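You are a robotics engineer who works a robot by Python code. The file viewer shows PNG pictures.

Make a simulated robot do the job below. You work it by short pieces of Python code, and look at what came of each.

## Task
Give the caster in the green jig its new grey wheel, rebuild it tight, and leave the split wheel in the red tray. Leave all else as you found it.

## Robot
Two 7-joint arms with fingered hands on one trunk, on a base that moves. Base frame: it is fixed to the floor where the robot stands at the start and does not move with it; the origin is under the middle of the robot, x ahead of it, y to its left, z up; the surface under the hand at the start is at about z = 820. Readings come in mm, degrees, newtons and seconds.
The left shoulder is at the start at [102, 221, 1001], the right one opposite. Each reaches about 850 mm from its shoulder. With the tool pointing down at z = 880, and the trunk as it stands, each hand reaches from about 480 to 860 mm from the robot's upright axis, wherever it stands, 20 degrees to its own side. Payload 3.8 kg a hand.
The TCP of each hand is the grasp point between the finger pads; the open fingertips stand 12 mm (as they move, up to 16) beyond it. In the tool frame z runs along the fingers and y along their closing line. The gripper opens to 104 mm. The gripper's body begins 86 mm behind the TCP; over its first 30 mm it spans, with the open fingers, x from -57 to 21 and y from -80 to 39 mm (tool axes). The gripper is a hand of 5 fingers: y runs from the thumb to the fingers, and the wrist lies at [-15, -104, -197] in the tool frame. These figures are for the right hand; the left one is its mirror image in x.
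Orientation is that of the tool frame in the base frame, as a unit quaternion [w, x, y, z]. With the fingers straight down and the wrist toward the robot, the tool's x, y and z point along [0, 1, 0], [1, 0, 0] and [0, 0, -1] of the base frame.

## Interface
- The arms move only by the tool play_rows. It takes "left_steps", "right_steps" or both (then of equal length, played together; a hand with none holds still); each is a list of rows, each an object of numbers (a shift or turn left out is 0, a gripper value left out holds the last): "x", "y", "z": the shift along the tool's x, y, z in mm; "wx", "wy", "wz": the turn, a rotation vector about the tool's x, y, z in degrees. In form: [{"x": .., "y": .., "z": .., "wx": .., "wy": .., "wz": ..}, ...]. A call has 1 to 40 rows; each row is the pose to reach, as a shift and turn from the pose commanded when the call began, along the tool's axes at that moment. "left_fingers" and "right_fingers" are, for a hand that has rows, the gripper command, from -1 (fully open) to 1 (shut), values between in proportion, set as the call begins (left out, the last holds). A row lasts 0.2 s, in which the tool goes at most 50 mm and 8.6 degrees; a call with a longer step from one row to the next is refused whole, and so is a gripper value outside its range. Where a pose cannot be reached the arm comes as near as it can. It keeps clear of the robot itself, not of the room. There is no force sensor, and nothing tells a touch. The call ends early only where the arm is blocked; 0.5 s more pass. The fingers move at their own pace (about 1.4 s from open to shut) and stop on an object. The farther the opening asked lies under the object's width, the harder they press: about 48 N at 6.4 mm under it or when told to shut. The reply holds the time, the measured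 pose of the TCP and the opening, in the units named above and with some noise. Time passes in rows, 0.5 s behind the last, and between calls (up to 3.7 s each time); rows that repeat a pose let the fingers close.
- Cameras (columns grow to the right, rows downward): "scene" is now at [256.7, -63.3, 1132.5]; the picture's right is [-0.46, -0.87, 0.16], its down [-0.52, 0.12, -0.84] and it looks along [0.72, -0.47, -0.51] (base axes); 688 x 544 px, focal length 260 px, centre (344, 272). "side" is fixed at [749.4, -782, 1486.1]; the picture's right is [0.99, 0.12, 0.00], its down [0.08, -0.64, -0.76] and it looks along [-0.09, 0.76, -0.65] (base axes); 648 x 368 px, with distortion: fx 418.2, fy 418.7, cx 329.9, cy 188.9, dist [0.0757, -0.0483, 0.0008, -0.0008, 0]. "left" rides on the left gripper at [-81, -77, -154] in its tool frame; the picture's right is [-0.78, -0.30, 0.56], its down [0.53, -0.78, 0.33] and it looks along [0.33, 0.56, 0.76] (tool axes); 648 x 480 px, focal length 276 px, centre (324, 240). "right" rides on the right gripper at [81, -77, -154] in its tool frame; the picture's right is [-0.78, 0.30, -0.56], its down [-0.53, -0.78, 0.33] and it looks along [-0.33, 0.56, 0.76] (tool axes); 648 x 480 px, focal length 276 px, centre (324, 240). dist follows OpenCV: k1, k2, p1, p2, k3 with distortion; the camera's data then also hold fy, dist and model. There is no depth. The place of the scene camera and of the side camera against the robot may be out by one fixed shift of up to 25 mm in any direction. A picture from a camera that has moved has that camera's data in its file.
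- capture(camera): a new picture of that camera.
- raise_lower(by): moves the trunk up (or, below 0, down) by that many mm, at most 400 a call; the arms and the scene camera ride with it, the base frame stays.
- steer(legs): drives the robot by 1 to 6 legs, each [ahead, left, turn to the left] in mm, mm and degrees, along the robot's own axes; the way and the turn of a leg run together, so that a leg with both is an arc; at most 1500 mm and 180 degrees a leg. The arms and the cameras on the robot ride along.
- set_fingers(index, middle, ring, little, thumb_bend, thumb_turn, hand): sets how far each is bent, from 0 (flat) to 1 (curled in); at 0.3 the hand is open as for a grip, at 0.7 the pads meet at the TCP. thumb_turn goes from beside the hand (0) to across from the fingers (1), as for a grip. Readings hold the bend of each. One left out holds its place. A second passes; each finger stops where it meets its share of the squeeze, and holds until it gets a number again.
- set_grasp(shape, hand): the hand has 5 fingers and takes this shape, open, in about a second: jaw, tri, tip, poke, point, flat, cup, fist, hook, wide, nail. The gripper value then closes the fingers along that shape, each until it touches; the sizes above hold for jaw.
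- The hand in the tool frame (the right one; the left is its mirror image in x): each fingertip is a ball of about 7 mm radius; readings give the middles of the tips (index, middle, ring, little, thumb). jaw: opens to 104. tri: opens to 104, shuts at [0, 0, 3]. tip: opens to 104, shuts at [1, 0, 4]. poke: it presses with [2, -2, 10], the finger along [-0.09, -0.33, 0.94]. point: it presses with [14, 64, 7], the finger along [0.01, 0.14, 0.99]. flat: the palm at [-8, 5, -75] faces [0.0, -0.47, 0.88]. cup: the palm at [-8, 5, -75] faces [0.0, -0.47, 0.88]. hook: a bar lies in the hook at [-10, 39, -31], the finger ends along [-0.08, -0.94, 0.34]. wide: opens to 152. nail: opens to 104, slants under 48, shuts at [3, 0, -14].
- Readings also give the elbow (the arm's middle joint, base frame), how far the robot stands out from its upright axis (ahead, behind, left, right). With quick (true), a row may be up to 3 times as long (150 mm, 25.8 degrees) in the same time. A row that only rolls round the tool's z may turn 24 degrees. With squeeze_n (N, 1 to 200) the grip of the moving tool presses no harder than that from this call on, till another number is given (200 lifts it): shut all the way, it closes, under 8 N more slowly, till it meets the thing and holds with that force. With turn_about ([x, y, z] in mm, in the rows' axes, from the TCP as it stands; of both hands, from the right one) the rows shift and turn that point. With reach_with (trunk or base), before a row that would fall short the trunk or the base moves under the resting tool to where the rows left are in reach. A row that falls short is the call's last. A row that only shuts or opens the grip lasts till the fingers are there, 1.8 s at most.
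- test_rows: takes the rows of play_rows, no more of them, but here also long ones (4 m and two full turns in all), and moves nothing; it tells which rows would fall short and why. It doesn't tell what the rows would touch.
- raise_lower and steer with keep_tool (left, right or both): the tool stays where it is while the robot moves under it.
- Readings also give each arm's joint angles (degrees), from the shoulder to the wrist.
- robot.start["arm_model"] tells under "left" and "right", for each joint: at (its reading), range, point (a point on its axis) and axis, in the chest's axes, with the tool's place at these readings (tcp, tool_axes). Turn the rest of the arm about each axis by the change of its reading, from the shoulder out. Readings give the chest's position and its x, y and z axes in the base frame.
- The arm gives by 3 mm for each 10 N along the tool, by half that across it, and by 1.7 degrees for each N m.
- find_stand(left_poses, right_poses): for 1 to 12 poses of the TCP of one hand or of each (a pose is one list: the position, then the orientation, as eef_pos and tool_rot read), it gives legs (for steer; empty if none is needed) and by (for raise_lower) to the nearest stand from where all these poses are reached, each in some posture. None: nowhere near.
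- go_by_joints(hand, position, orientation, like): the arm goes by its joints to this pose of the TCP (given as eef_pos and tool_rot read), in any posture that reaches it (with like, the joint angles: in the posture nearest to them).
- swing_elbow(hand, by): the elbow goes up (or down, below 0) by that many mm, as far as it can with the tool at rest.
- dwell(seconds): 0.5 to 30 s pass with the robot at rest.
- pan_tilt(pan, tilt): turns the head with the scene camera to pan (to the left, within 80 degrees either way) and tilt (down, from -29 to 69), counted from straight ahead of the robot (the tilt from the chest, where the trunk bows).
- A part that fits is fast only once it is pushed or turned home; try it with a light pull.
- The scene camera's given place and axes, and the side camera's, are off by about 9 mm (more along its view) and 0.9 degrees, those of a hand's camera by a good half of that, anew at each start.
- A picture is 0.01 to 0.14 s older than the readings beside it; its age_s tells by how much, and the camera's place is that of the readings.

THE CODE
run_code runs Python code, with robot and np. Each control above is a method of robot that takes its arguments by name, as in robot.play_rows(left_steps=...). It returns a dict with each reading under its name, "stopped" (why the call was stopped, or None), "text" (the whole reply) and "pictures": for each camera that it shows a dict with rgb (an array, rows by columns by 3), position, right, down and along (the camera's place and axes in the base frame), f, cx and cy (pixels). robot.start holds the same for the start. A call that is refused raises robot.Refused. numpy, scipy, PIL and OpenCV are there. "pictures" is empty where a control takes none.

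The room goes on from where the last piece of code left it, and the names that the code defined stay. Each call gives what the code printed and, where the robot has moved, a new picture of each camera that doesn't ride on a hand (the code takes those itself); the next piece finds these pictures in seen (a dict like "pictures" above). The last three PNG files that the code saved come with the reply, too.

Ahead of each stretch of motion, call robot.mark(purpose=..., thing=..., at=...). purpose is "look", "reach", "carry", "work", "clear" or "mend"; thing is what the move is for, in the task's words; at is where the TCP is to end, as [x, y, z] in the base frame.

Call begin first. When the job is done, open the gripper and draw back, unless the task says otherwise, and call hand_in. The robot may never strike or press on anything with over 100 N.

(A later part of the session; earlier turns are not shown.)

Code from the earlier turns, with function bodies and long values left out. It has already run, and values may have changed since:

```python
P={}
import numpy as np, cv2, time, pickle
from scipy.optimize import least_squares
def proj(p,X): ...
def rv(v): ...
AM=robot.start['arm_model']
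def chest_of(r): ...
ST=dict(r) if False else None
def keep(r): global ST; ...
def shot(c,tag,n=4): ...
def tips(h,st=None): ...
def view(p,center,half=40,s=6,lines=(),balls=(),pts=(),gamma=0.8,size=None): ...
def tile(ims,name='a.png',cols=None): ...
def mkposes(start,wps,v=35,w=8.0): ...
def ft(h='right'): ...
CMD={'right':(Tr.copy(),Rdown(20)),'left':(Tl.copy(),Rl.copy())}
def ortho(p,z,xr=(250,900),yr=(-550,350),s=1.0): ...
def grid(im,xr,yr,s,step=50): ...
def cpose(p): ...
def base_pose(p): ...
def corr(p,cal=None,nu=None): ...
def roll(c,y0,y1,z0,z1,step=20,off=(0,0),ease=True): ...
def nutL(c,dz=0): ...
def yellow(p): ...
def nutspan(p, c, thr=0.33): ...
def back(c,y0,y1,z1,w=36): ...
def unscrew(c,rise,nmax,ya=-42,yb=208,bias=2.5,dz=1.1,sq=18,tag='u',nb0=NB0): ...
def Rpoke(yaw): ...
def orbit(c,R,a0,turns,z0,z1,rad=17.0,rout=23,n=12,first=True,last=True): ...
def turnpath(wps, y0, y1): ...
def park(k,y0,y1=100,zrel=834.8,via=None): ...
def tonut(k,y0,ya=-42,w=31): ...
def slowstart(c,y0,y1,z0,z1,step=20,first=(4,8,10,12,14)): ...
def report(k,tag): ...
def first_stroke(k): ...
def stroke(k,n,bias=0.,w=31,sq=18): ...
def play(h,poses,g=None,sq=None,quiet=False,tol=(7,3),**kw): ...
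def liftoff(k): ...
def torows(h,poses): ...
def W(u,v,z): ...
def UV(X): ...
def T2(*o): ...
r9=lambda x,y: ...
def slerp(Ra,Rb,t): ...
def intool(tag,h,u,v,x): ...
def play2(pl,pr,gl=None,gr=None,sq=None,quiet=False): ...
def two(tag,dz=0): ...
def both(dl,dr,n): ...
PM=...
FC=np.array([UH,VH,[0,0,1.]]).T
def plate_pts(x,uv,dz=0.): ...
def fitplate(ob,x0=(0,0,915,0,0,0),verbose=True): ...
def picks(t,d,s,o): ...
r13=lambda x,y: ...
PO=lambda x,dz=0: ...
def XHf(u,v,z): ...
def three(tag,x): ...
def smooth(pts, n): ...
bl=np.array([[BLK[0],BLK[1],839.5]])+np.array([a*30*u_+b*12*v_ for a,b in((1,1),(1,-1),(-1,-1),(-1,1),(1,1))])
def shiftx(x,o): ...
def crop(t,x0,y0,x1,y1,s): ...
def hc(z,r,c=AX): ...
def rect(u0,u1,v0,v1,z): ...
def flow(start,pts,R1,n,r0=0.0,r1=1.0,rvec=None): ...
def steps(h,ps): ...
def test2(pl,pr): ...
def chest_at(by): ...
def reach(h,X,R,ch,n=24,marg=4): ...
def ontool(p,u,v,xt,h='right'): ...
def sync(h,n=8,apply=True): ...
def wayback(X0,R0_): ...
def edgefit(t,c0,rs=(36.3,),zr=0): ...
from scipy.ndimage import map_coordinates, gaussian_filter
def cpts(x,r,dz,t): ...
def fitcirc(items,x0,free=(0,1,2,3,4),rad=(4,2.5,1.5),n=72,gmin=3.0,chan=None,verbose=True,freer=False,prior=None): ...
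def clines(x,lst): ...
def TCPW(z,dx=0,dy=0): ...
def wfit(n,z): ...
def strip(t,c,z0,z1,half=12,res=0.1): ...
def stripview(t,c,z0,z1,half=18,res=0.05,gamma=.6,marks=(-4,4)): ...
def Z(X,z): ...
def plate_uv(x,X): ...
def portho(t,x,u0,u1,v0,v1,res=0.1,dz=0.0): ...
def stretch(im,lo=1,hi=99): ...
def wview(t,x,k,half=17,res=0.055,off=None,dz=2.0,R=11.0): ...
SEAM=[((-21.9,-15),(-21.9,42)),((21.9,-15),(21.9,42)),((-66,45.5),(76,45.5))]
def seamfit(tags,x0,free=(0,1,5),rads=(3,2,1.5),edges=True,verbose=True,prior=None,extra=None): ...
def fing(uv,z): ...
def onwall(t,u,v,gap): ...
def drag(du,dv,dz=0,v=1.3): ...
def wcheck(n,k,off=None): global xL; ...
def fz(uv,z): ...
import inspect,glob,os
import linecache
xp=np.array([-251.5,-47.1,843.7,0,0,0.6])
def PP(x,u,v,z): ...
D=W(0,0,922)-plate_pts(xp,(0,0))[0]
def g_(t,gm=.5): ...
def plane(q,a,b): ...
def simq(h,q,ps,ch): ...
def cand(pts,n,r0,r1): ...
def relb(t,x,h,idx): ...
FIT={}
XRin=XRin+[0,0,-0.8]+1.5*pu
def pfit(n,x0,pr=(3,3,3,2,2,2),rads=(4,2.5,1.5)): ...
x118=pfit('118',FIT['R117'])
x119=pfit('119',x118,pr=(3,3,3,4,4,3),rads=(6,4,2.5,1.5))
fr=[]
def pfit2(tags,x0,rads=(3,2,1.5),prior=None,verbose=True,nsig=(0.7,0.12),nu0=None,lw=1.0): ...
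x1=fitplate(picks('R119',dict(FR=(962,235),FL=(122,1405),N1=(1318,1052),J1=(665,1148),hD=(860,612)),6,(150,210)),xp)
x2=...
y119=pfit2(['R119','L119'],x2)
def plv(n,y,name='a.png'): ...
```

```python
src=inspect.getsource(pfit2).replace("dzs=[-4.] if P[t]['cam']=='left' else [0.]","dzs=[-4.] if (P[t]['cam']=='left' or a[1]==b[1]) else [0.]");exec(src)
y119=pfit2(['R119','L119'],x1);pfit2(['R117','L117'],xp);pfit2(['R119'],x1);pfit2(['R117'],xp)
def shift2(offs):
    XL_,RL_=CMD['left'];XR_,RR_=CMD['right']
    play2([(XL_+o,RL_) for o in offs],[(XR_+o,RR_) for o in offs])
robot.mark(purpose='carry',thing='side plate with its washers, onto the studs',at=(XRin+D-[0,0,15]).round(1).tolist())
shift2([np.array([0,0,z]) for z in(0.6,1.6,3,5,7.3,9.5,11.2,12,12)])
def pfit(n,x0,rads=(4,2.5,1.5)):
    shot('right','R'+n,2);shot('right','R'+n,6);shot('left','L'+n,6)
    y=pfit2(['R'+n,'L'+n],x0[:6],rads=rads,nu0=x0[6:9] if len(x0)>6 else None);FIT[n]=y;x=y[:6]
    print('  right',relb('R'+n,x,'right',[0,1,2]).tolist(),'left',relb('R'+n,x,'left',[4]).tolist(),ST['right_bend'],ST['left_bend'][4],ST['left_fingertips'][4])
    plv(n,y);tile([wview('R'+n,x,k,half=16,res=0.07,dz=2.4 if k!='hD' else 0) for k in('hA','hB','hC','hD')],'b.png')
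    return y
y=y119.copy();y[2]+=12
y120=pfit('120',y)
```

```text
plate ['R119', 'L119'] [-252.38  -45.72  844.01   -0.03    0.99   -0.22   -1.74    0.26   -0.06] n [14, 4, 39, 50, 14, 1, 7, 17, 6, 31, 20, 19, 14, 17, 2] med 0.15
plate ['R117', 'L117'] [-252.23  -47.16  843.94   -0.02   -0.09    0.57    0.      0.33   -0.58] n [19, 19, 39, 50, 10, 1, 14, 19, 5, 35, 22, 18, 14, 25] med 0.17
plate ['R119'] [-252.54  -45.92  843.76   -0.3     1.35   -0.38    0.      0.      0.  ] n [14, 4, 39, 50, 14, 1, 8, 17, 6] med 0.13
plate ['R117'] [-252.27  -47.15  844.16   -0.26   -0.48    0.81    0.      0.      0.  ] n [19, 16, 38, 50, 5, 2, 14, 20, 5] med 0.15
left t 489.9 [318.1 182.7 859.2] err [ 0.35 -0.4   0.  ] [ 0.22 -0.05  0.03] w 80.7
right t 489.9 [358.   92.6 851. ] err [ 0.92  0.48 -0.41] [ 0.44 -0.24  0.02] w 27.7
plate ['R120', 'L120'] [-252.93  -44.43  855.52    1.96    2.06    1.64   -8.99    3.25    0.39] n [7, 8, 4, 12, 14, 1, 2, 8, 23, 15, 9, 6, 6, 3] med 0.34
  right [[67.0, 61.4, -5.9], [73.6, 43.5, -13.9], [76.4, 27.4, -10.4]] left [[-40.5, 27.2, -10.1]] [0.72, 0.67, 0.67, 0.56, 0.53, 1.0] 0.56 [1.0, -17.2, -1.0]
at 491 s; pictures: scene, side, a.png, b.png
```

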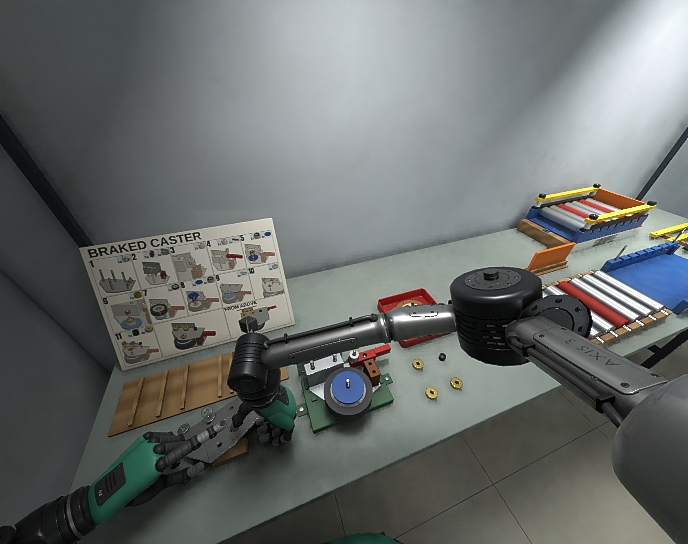

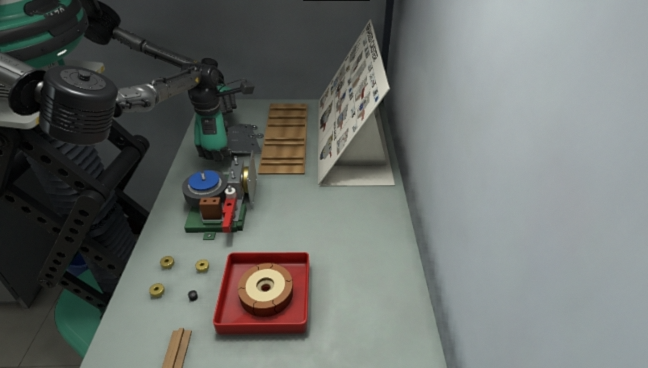

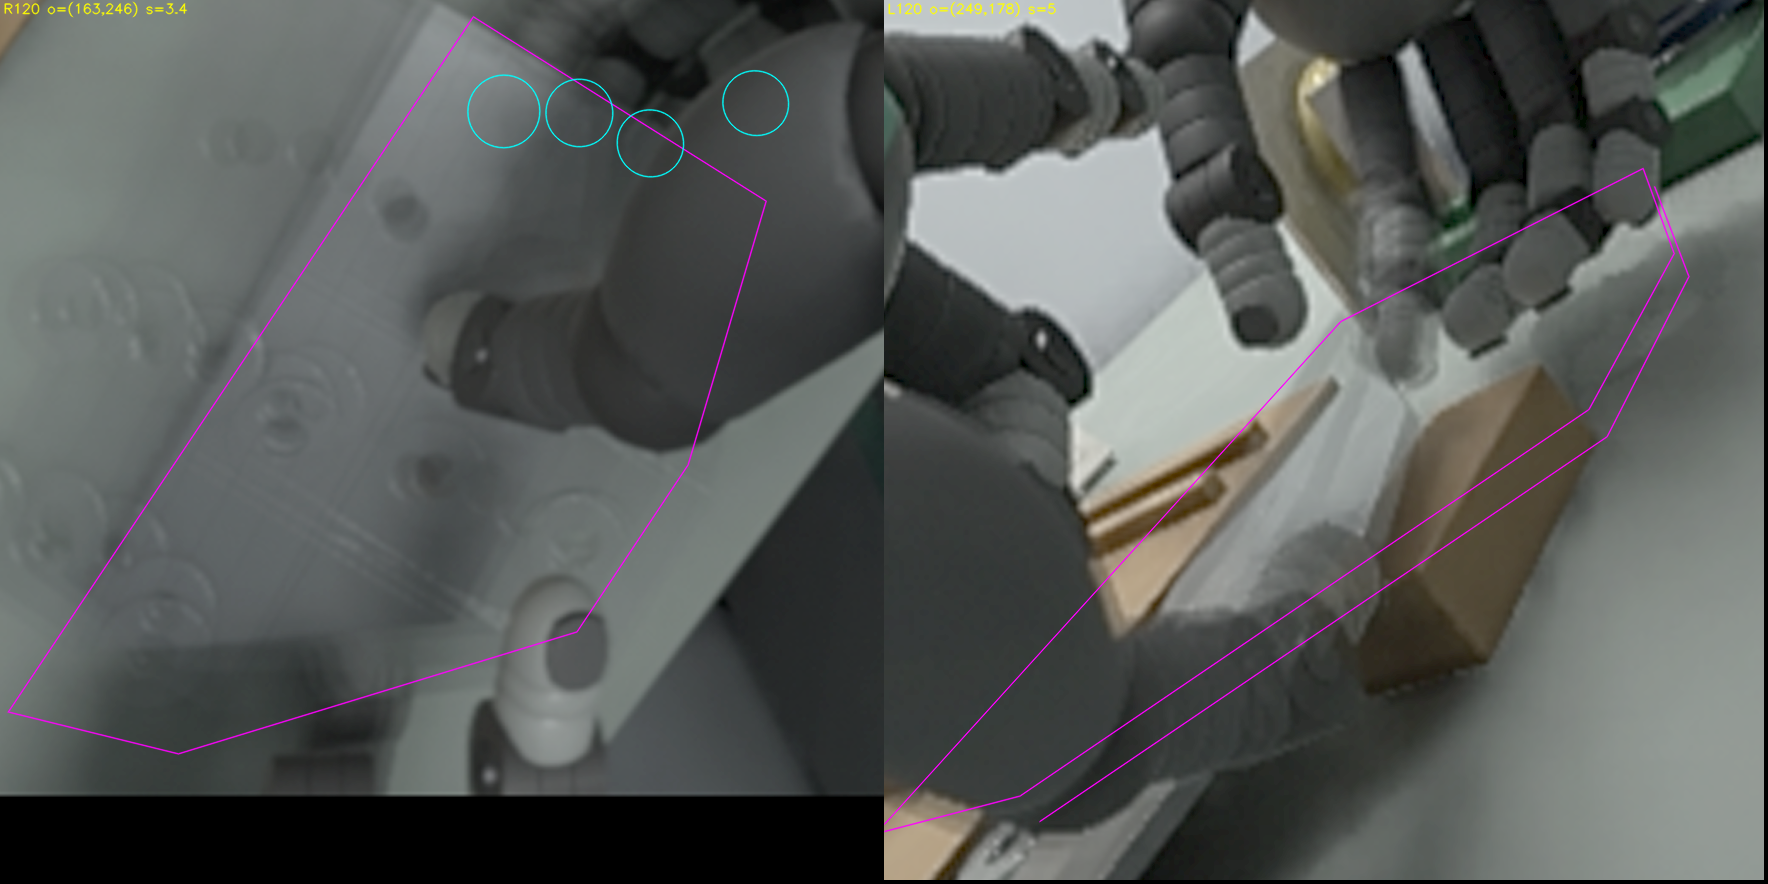

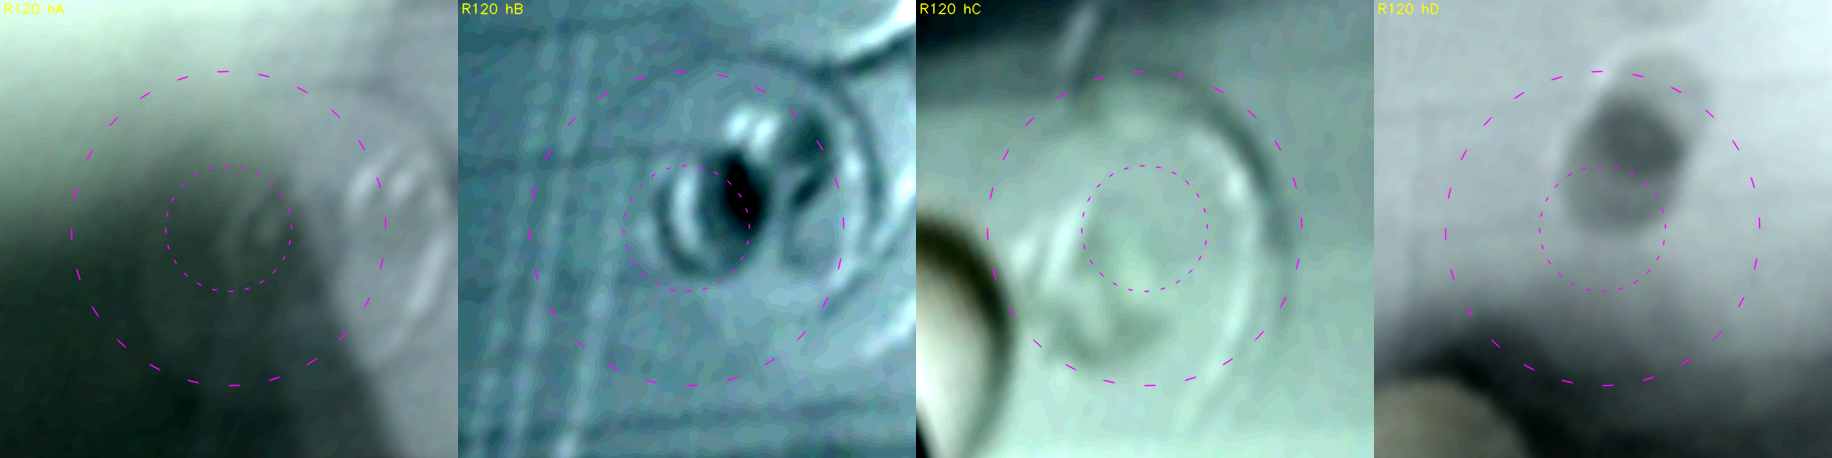

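```python
for c,t in(('scene','S121'),('side','SD121'),('left','L121'),('right','R121')):shot(c,t,1);shot(c,t,6)
tile([g_('L121',.65),g_('R121',.7)],'a.png')
c=plate_pts(xp,(5,60))[0]
tile([view(P['S121'],c,(80,65),7,gamma=.7),view(P['SD121'],c,(50,50),9,gamma=.7)],'b.png')
tile([view(P['R121'],(210,330),(170,150),5,gamma=.7)],'c.png')
```

```text
at 491 s; pictures: a.png, c.png
```

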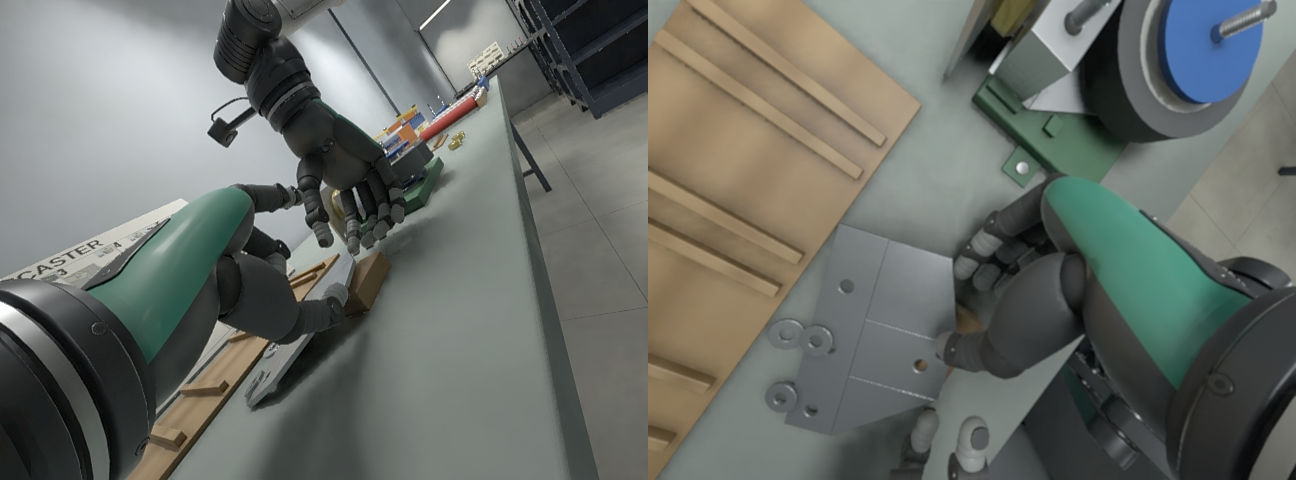

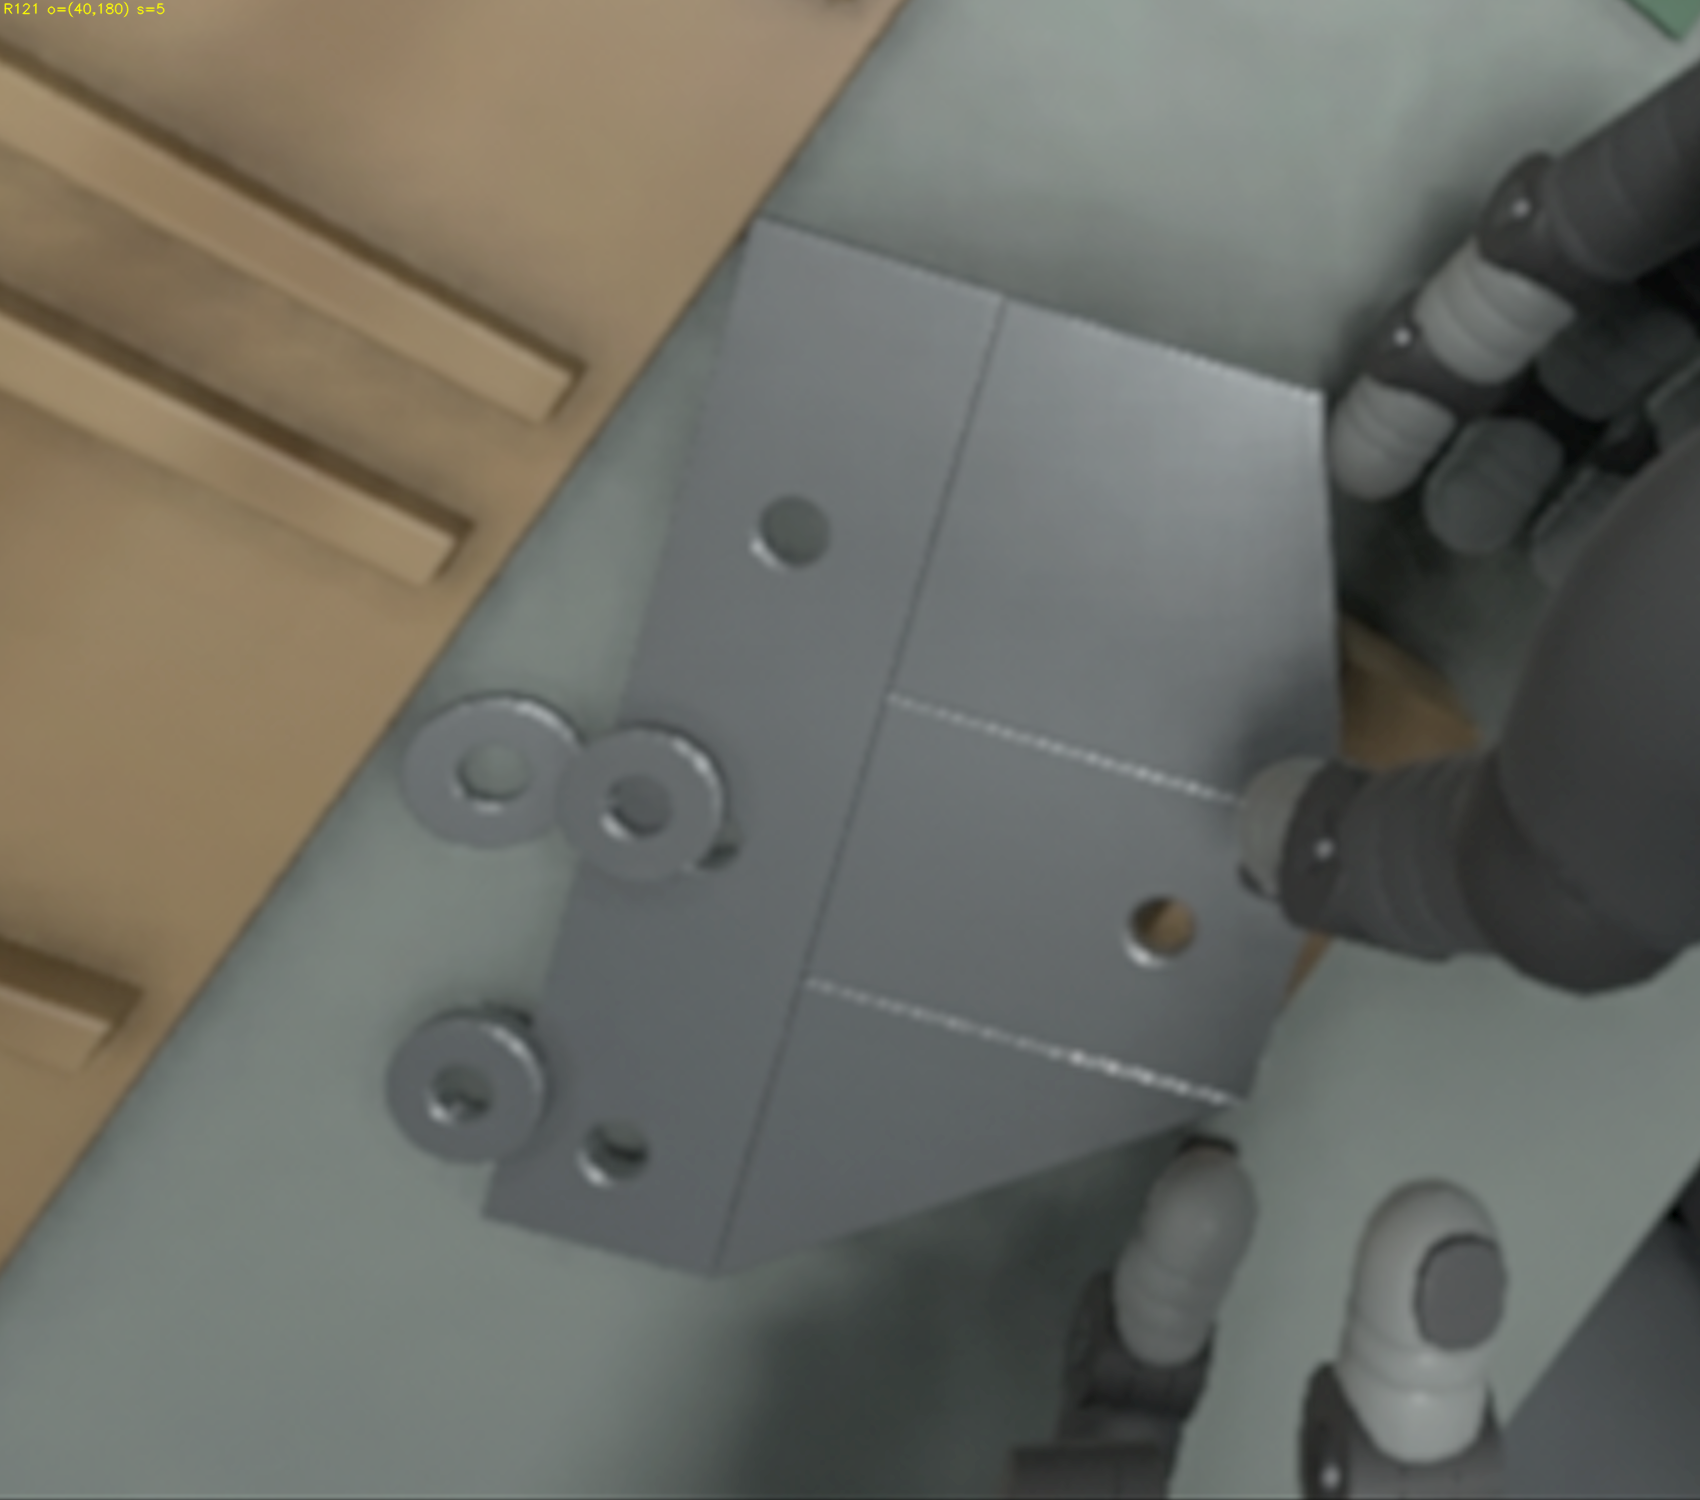

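```python
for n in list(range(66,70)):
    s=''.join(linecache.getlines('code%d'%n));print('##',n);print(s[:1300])
for t in['L31','L32','L33','L34','L35','L36','L37']:
    if t in P and P[t].get('st'):s=P[t]['st'];print(t,s['left_shape'],s['left_gripper_width'],s['left_fingertips'],s['left_eef_pos'])
for t in['R40','R41','R42','R43']:
    if t in P and P[t].get('st'):s=P[t]['st'];print(t,s['right_shape'],s['right_gripper_width'],s['right_fingertips'],s['right_eef_pos'])
tile([view(P[t],W(20,40,900),(60,60),4,gamma=.6) for t in['R33','R34','R35','R36']]+[view(P[t],(330,290),(120,120),2,gamma=.7) for t in['L33','L34','L35','L36']],'a.png',cols=4)
```

```text
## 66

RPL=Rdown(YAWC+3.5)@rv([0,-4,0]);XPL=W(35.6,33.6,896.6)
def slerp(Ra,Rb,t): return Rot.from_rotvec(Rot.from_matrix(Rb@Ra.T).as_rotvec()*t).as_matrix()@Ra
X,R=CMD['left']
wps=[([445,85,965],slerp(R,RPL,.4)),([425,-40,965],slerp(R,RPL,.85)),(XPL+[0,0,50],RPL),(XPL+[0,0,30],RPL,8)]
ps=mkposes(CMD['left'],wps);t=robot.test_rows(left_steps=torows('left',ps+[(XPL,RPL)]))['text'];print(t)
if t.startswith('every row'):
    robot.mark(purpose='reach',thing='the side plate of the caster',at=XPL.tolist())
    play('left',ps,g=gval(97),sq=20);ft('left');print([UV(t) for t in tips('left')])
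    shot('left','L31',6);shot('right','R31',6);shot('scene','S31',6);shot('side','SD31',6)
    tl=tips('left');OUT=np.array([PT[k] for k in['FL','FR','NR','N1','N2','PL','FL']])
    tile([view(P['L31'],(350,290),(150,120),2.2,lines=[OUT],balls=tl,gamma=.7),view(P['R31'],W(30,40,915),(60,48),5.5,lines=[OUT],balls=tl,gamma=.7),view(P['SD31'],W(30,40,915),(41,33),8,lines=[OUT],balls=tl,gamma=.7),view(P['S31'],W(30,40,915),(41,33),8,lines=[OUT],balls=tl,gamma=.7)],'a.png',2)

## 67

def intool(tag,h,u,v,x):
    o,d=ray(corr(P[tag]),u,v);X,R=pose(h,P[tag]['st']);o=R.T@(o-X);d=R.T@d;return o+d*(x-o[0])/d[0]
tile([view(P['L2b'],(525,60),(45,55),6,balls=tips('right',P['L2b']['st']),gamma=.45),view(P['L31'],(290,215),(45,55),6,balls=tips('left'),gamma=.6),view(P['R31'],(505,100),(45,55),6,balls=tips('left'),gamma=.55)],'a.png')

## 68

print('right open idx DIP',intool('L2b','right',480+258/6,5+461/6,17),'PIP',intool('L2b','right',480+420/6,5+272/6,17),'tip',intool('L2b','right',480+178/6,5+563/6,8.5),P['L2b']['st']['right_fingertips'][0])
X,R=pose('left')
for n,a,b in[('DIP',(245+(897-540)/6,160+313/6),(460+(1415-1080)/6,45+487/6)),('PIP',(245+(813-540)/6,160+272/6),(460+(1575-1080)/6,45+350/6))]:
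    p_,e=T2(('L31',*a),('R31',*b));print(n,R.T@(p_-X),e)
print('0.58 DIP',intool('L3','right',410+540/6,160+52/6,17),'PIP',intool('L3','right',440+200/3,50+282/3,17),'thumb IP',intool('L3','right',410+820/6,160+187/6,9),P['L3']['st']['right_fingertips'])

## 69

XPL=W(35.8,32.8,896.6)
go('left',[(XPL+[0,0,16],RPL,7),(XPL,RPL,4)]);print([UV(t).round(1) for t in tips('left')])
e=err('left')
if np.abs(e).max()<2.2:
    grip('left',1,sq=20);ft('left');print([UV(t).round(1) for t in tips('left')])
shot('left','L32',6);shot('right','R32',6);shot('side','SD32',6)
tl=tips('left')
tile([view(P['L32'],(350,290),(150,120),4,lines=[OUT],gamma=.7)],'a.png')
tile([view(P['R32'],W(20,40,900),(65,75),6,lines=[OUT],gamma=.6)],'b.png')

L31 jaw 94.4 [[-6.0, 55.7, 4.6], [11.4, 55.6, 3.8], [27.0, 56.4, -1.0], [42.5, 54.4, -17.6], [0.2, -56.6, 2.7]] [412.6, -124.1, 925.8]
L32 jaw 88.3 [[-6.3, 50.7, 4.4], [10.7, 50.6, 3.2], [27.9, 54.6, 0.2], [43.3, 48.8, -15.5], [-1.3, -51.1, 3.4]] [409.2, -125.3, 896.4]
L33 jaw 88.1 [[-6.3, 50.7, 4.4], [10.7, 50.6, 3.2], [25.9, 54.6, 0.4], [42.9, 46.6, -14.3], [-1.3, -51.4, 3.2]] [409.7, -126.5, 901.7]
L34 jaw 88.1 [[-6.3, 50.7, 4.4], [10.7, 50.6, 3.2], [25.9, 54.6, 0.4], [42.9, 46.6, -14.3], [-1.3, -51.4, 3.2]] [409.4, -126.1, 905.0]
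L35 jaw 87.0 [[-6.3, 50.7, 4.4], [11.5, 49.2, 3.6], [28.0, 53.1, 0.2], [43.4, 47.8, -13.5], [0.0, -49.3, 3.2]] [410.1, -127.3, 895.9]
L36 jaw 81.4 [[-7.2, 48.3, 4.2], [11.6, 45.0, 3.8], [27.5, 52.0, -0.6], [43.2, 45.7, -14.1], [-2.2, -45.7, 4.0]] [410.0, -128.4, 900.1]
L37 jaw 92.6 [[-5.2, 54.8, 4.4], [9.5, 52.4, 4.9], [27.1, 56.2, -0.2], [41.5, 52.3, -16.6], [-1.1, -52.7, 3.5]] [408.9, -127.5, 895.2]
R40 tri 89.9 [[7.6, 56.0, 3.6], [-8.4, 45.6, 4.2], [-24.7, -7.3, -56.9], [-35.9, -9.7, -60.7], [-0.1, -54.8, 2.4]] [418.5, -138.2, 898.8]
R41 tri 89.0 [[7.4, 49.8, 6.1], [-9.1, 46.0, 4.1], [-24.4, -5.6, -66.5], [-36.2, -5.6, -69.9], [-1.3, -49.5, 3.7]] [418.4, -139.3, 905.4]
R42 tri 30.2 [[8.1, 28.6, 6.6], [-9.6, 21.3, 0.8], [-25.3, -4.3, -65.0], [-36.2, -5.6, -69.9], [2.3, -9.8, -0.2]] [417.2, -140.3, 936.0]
at 491 s; pictures: a.png
```

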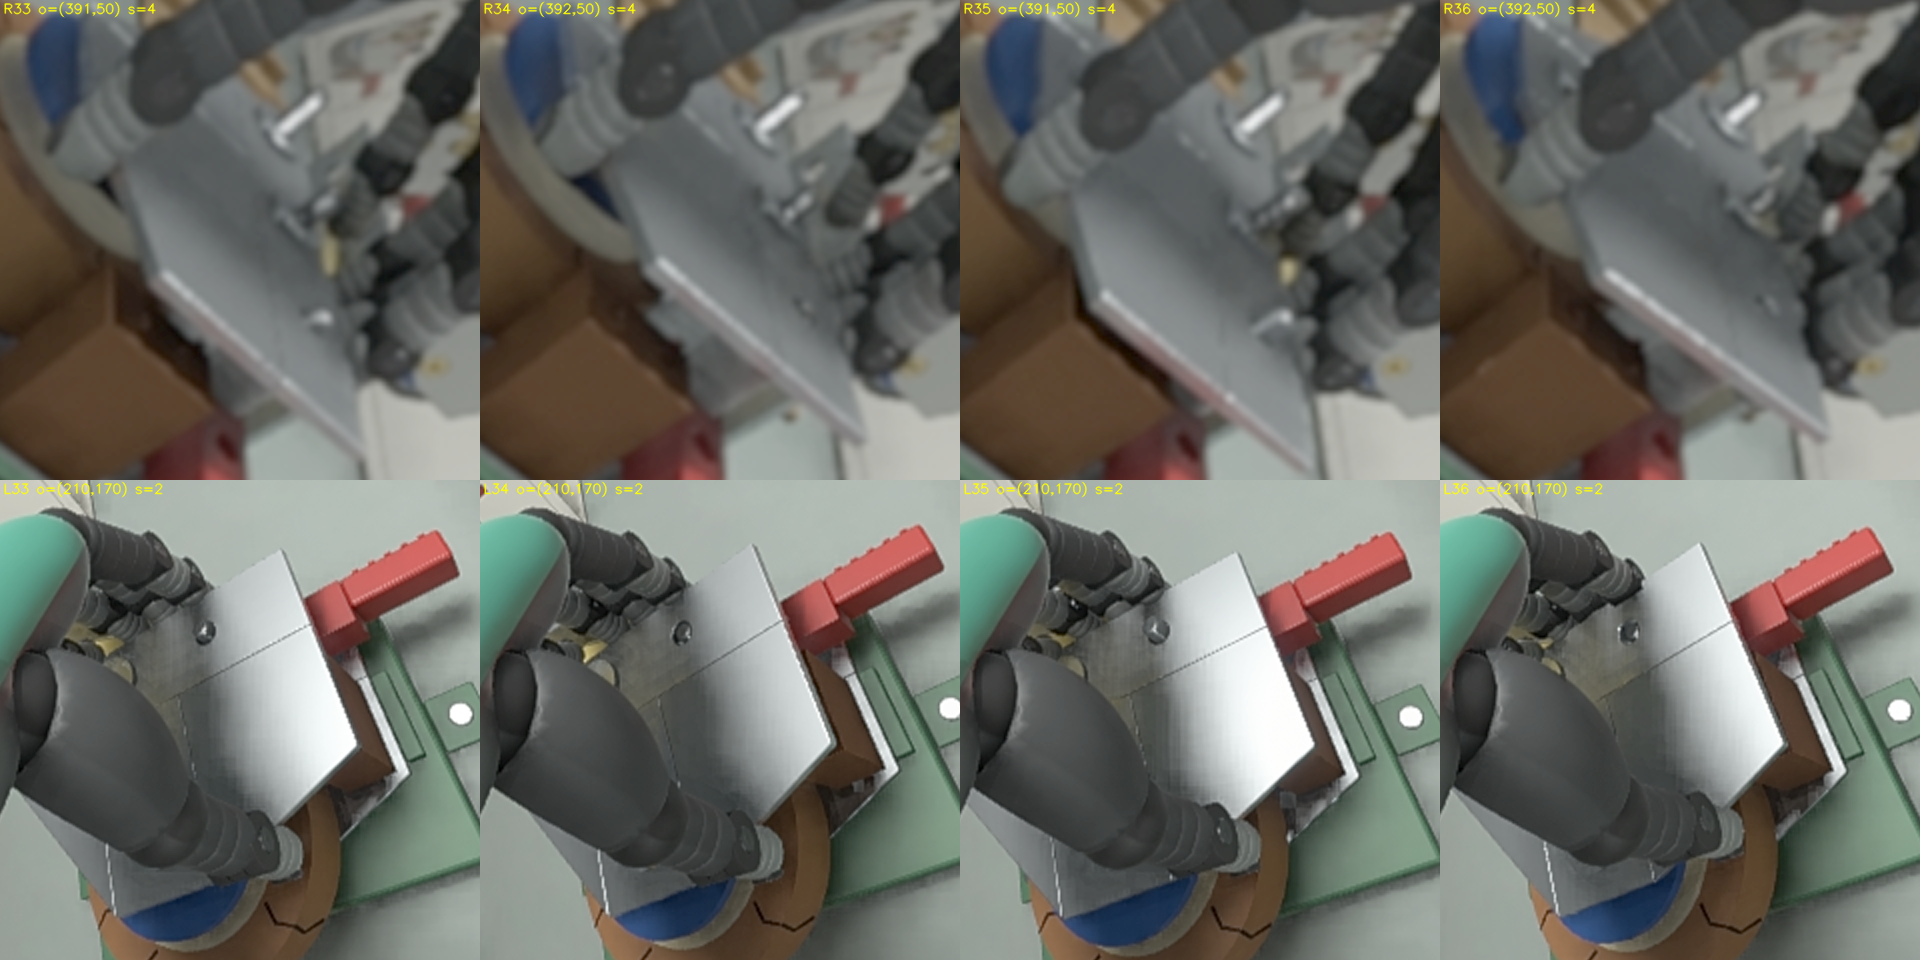

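```python
x121=fitplate(picks('R121',dict(FR=(762,215),FL=(483,1215),PL=(718,1278),NR=(1322,397),N2=(1248,1101),J1=(808,982),J2=(889,695),J3=(1003,298),hD=(790,533),hA=(613,1153),hC=(1160,931)),5,(40,180)),[-240,0,840,-13,0,-20])
x121=seamfit(['R121'],x121,rads=(2,1.5),free=range(6))
for k in PM:print(k,plate_pts(x121,PM[k])[0].round(1),end='; ')
print()
print('right open idx DIP',intool('L2b','right',480+258/6,5+461/6,17),'PIP',intool('L2b','right',480+420/6,5+272/6,17),'tip',P['L2b']['st']['right_fingertips'][0])
print('0.58 DIP',intool('L3','right',410+540/6,160+52/6,17),'PIP',intool('L3','right',440+200/3,50+282/3,17),'thumb IP',intool('L3','right',410+820/6,160+187/6,9),P['L3']['st']['right_fingertips'])
for xx in(13,17):print('0.67 DIP',intool('R121','right',320.4,247.4,xx),'PIP',intool('R121','right',344.2,221.6,xx),'thumb(.45) IP',intool('R121','right',304.6,349.6,xx-8))
tile([view(P['R39'],(330,290),(110,110),4,balls=tips('right',P['R39']['st']),gamma=.6),view(P['L39'],(350,170),(88,88),5,balls=tips('right',P['L39']['st']),gamma=.5)],'a.png')
print(P['R39']['st']['right_fingertips'])
tile([view(P['S121'],plate_pts(x121,(5,35))[0],(75,65),7,gamma=.7,lines=[PO(x121),bl]),view(P['L121'],(320,310),(91,91),5,gamma=.6,lines=[PO(x121),bl])],'b.png')
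```

```text
plate [-255.69    1.7   844.37  -13.55   -2.46   18.23] res [1.1 0.5 0.7 0.2 0.3 0.9 0.2 1.1 0.2 0.5 0.5]
plate ['R121'] [-254.15    2.74  845.79  -14.08   -1.81   18.26] n [12, 14, 47, 28, 10, 22, 11] med 0.09
FL [375.7 256.  827. ]; FR [443.4 120.6 825.8]; NR [376.8  87.  844.6]; N1 [332.1 129.4 850.3]; N2 [312.5 168.6 850.7]; PL [346.6 241.3 835.2]; J1 [368.6 196.8 834.9]; J2 [388.2 157.6 834.5]; J3 [414.1 105.8 834.1]; hD [412.4 149.5 829.8]; hA [369.5 235.3 830.6]; hB [391.9 190.7 830.2]; hC [339.  157.4 845.8]; 
right open idx DIP [ 17.    53.17 -13.41] PIP [ 17.    45.   -37.29] tip [8.5, 58.6, 3.2]
0.58 DIP [ 17.    30.84 -10.39] PIP [ 17.    40.57 -34.1 ] thumb IP [  9.   -33.63 -17.25] [[9.5, 23.6, 4.6], [-8.6, 22.9, 4.5], [-25.2, -6.7, -55.6], [-35.7, -8.5, -61.7], [-0.2, -24.2, 3.2]]
0.67 DIP [13.   18.54 -8.35] PIP [ 13.    31.19 -28.77] thumb(.45) IP [  5.   -46.43 -18.33]
0.67 DIP [ 17.    12.33 -17.5 ] PIP [ 17.    24.16 -36.61] thumb(.45) IP [  9.   -48.24 -25.86]
[[7.4, 52.2, 5.1], [-9.4, 55.5, 3.7], [-24.7, -7.3, -56.9], [-35.9, -9.7, -60.7], [-0.2, -57.4, 1.2]]
at 491 s; pictures: a.png
```

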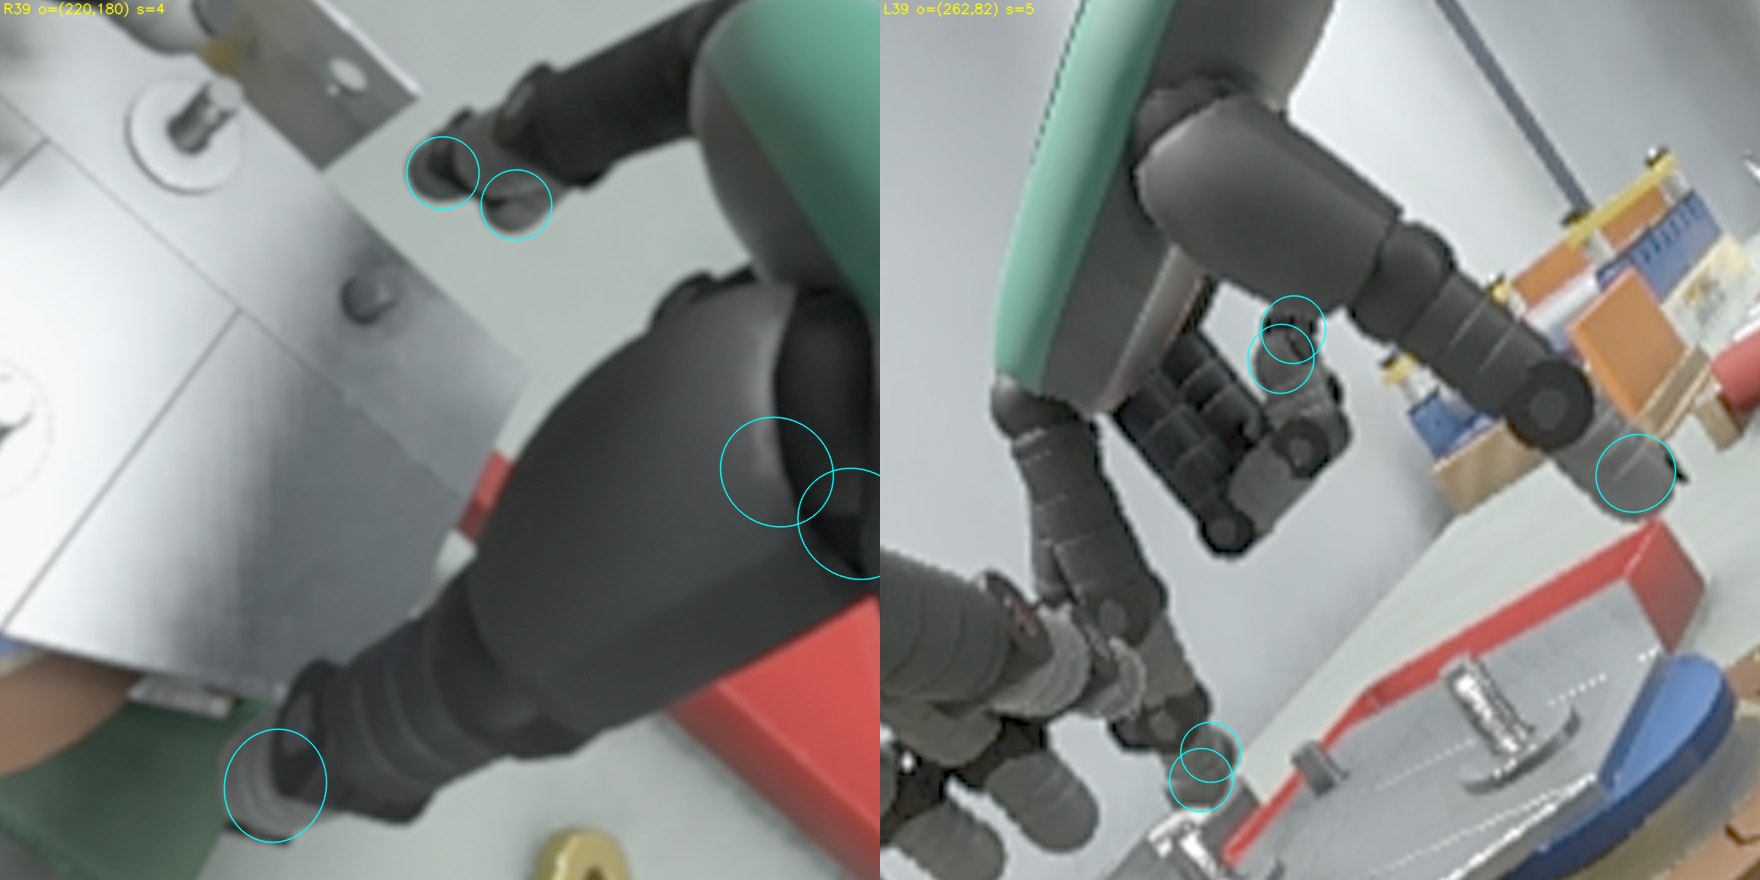

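```python
tile([view(P['S121'],plate_pts(x121,(5,35))[0],(65,65),7,gamma=.7,lines=[PO(x121),bl]),view(P['L121'],(320,310),(91,91),5,gamma=.6,lines=[PO(x121),bl])],'a.png')
keep(robot.dwell(seconds=0.5));ft('left');ft('right')
def inpl(x,X): return ((np.atleast_2d(X)-W(x[0],x[1],x[2]))@(FC@rv(x[3:6]))).round(1)
print('right',inpl(x121,tips('right')).tolist(),'left thumb',inpl(x121,tips('left')[4]),tips('left')[4])
print(bl, [inpl(x121,b).tolist() for b in bl[:4]])
def Rpin(x,az,pitch):
    """palm-up tool frame for a plate pose x; az: heading from +v toward -u; pitch: tool z below the plate's plane"""
    M=FC@rv(x[3:6]);a=np.radians(az);z=M@np.array([-np.sin(a),np.cos(a),0]);y=-M[:,2];R=np.c_[np.cross(y,z),y,z]
    return R@rv([-pitch,0,0])
ch=chest_of(ST);qR=np.array(ST['right_joint angles']);print(AM['right']['range'])
for az in(45,55,65):
    Rp_=Rpin(x121,az,23);Xp_=plate_pts(x121,(60,6),-2)[0]
    xs=np.array([0,0,912,0,0,0.])
    ps=mkposes(CMD['right'],[(Xp_,Rp_)],10,4);o=simq('right',qR,ps,ch);print(az,Rp_[:,2].round(2),o[-1])
    for dr in(0,-10):
        ps2=mkposes((Xp_,Rp_),[(Xp_+[0,0,110],Rpin(xs,az,dr)),(plate_pts(xs,(60,6),40)[0],None),(plate_pts(xs,(60,6),-2)[0],None)],10,4);o2=simq('right',o[-1][0],ps2,ch)
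        print('   ',dr,o2[len(o2)//3],o2[-1],'max err',max(a[2] for a in o2),'max step',np.abs(np.diff([a[0] for a in o2],axis=0)).max())
```

```text
left tips [[-8.4, 78.2, -7.2], [10.4, -6.4, -57.7], [24.8, -9.5, -62.1], [37.5, -10.1, -66.4], [-18.4, -12.9, -0.4]] bend [0.15, 1.0, 1.0, 1.0, 0.49, 0.95] q [-28.9, 32.3, 3.9, 103.0, -56.5, 55.3, 73.9]
right tips [[4.3, 11.8, 4.3], [-10.8, 11.0, 4.5], [-28.0, 11.5, 0.0], [-43.0, 27.8, -11.2], [-1.0, -40.3, 2.6]] bend [0.66, 0.67, 0.67, 0.56, 0.53, 1.0] q [70.2, 12.9, -101.2, 92.6, 66.7, -75.3, 165.6]
right [[72.7, -9.8, -7.3], [67.5, -23.6, -10.8], [65.3, -41.2, -12.1], [79.7, -60.5, -18.1], [32.2, -11.4, 25.8]] left thumb [[-40.  -26.9  -2.1]] [297.37 181.27 850.64]
[[342.69 111.54 839.5 ]
 [318.94 108.09 839.5 ]
 [310.31 167.46 839.5 ]
 [334.06 170.91 839.5 ]
 [342.69 111.54 839.5 ]] [[[42.7, -15.2, -10.0]], [[35.2, -37.3, -15.6]], [[-21.8, -18.9, -11.4]], [[-14.2, 3.1, -5.8]]]
[[-66.0, 170.0], [-23.0, 147.0], [-147.0, 147.0], [2.0, 144.0], [-164.0, 164.0], [-115.0, 115.0], [-172.0, 172.0]]
45 [ 0.19  0.83 -0.53] (array([ 30.,  16., -60.,  94.,  46., -78., 169.]), array([ 169., -276., 1029.]), np.float64(0.0))
    0 (array([ -6.,  18., -37., 125.,  20., -54., 167.]), array([   2., -297.,  992.]), np.float64(0.0)) (array([-21.,  53., -12., 120.,  74., -33., 138.]), array([ -25., -451., 1097.]), np.float64(0.0)) max err 0.0 max step 4.0
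    -10 (array([ -6.,  21., -41., 120.,  21., -37., 169.]), array([   2., -309.,  995.]), np.float64(0.0)) (array([-14.,  63., -27., 115., 117., -15., 100.]), array([   4., -476., 1129.]), np.float64(0.0)) max err 0.0 max step 21.0
55 [ 0.03  0.86 -0.5 ] (array([ 59.,  22., -92.,  90.,  76., -57., 167.]), array([ 255., -305., 1122.]), np.float64(0.0))
    0 (array([  7.,  31., -44., 122.,  37., -49., 167.]), array([  64., -356., 1018.]), np.float64(0.0)) (array([ -7.,  65., -27., 115.,  98., -30., 119.]), array([  24., -481., 1137.]), np.float64(0.0)) max err 0.0 max step 10.0
    -10 (array([ 10.,  36., -52., 118.,  39., -30., 167.]), array([  72., -375., 1030.]), np.float64(0.0)) (array([ -3.,  66., -36., 109., 132., -25.,  85.]), array([  31., -482., 1140.]), np.float64(0.0)) max err 0.0 max step 8.0
65 [-0.12  0.88 -0.47] (array([ 59.,  21., -90.,  85.,  84., -60., 150.]), array([ 257., -298., 1121.]), np.float64(0.0))
    0 (array([ 30.,  43., -64., 118.,  56., -38., 164.]), array([ 138., -403., 1077.]), np.float64(0.0)) (array([ 18.,  71., -53., 108., 119., -33., 100.]), array([  69., -491., 1169.]), np.float64(0.0)) max err 0.0 max step 7.0
    -10 (array([ 40.,  46., -79., 114.,  61., -17., 164.]), array([ 161., -411., 1102.]), np.float64(0.0)) (array([ 20.,  70., -58., 102., 145., -34.,  74.]), array([  72., -486., 1160.]), np.float64(0.0)) max err 0.0 max step 9.0
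at 492 s; pictures: scene, side, a.png
```

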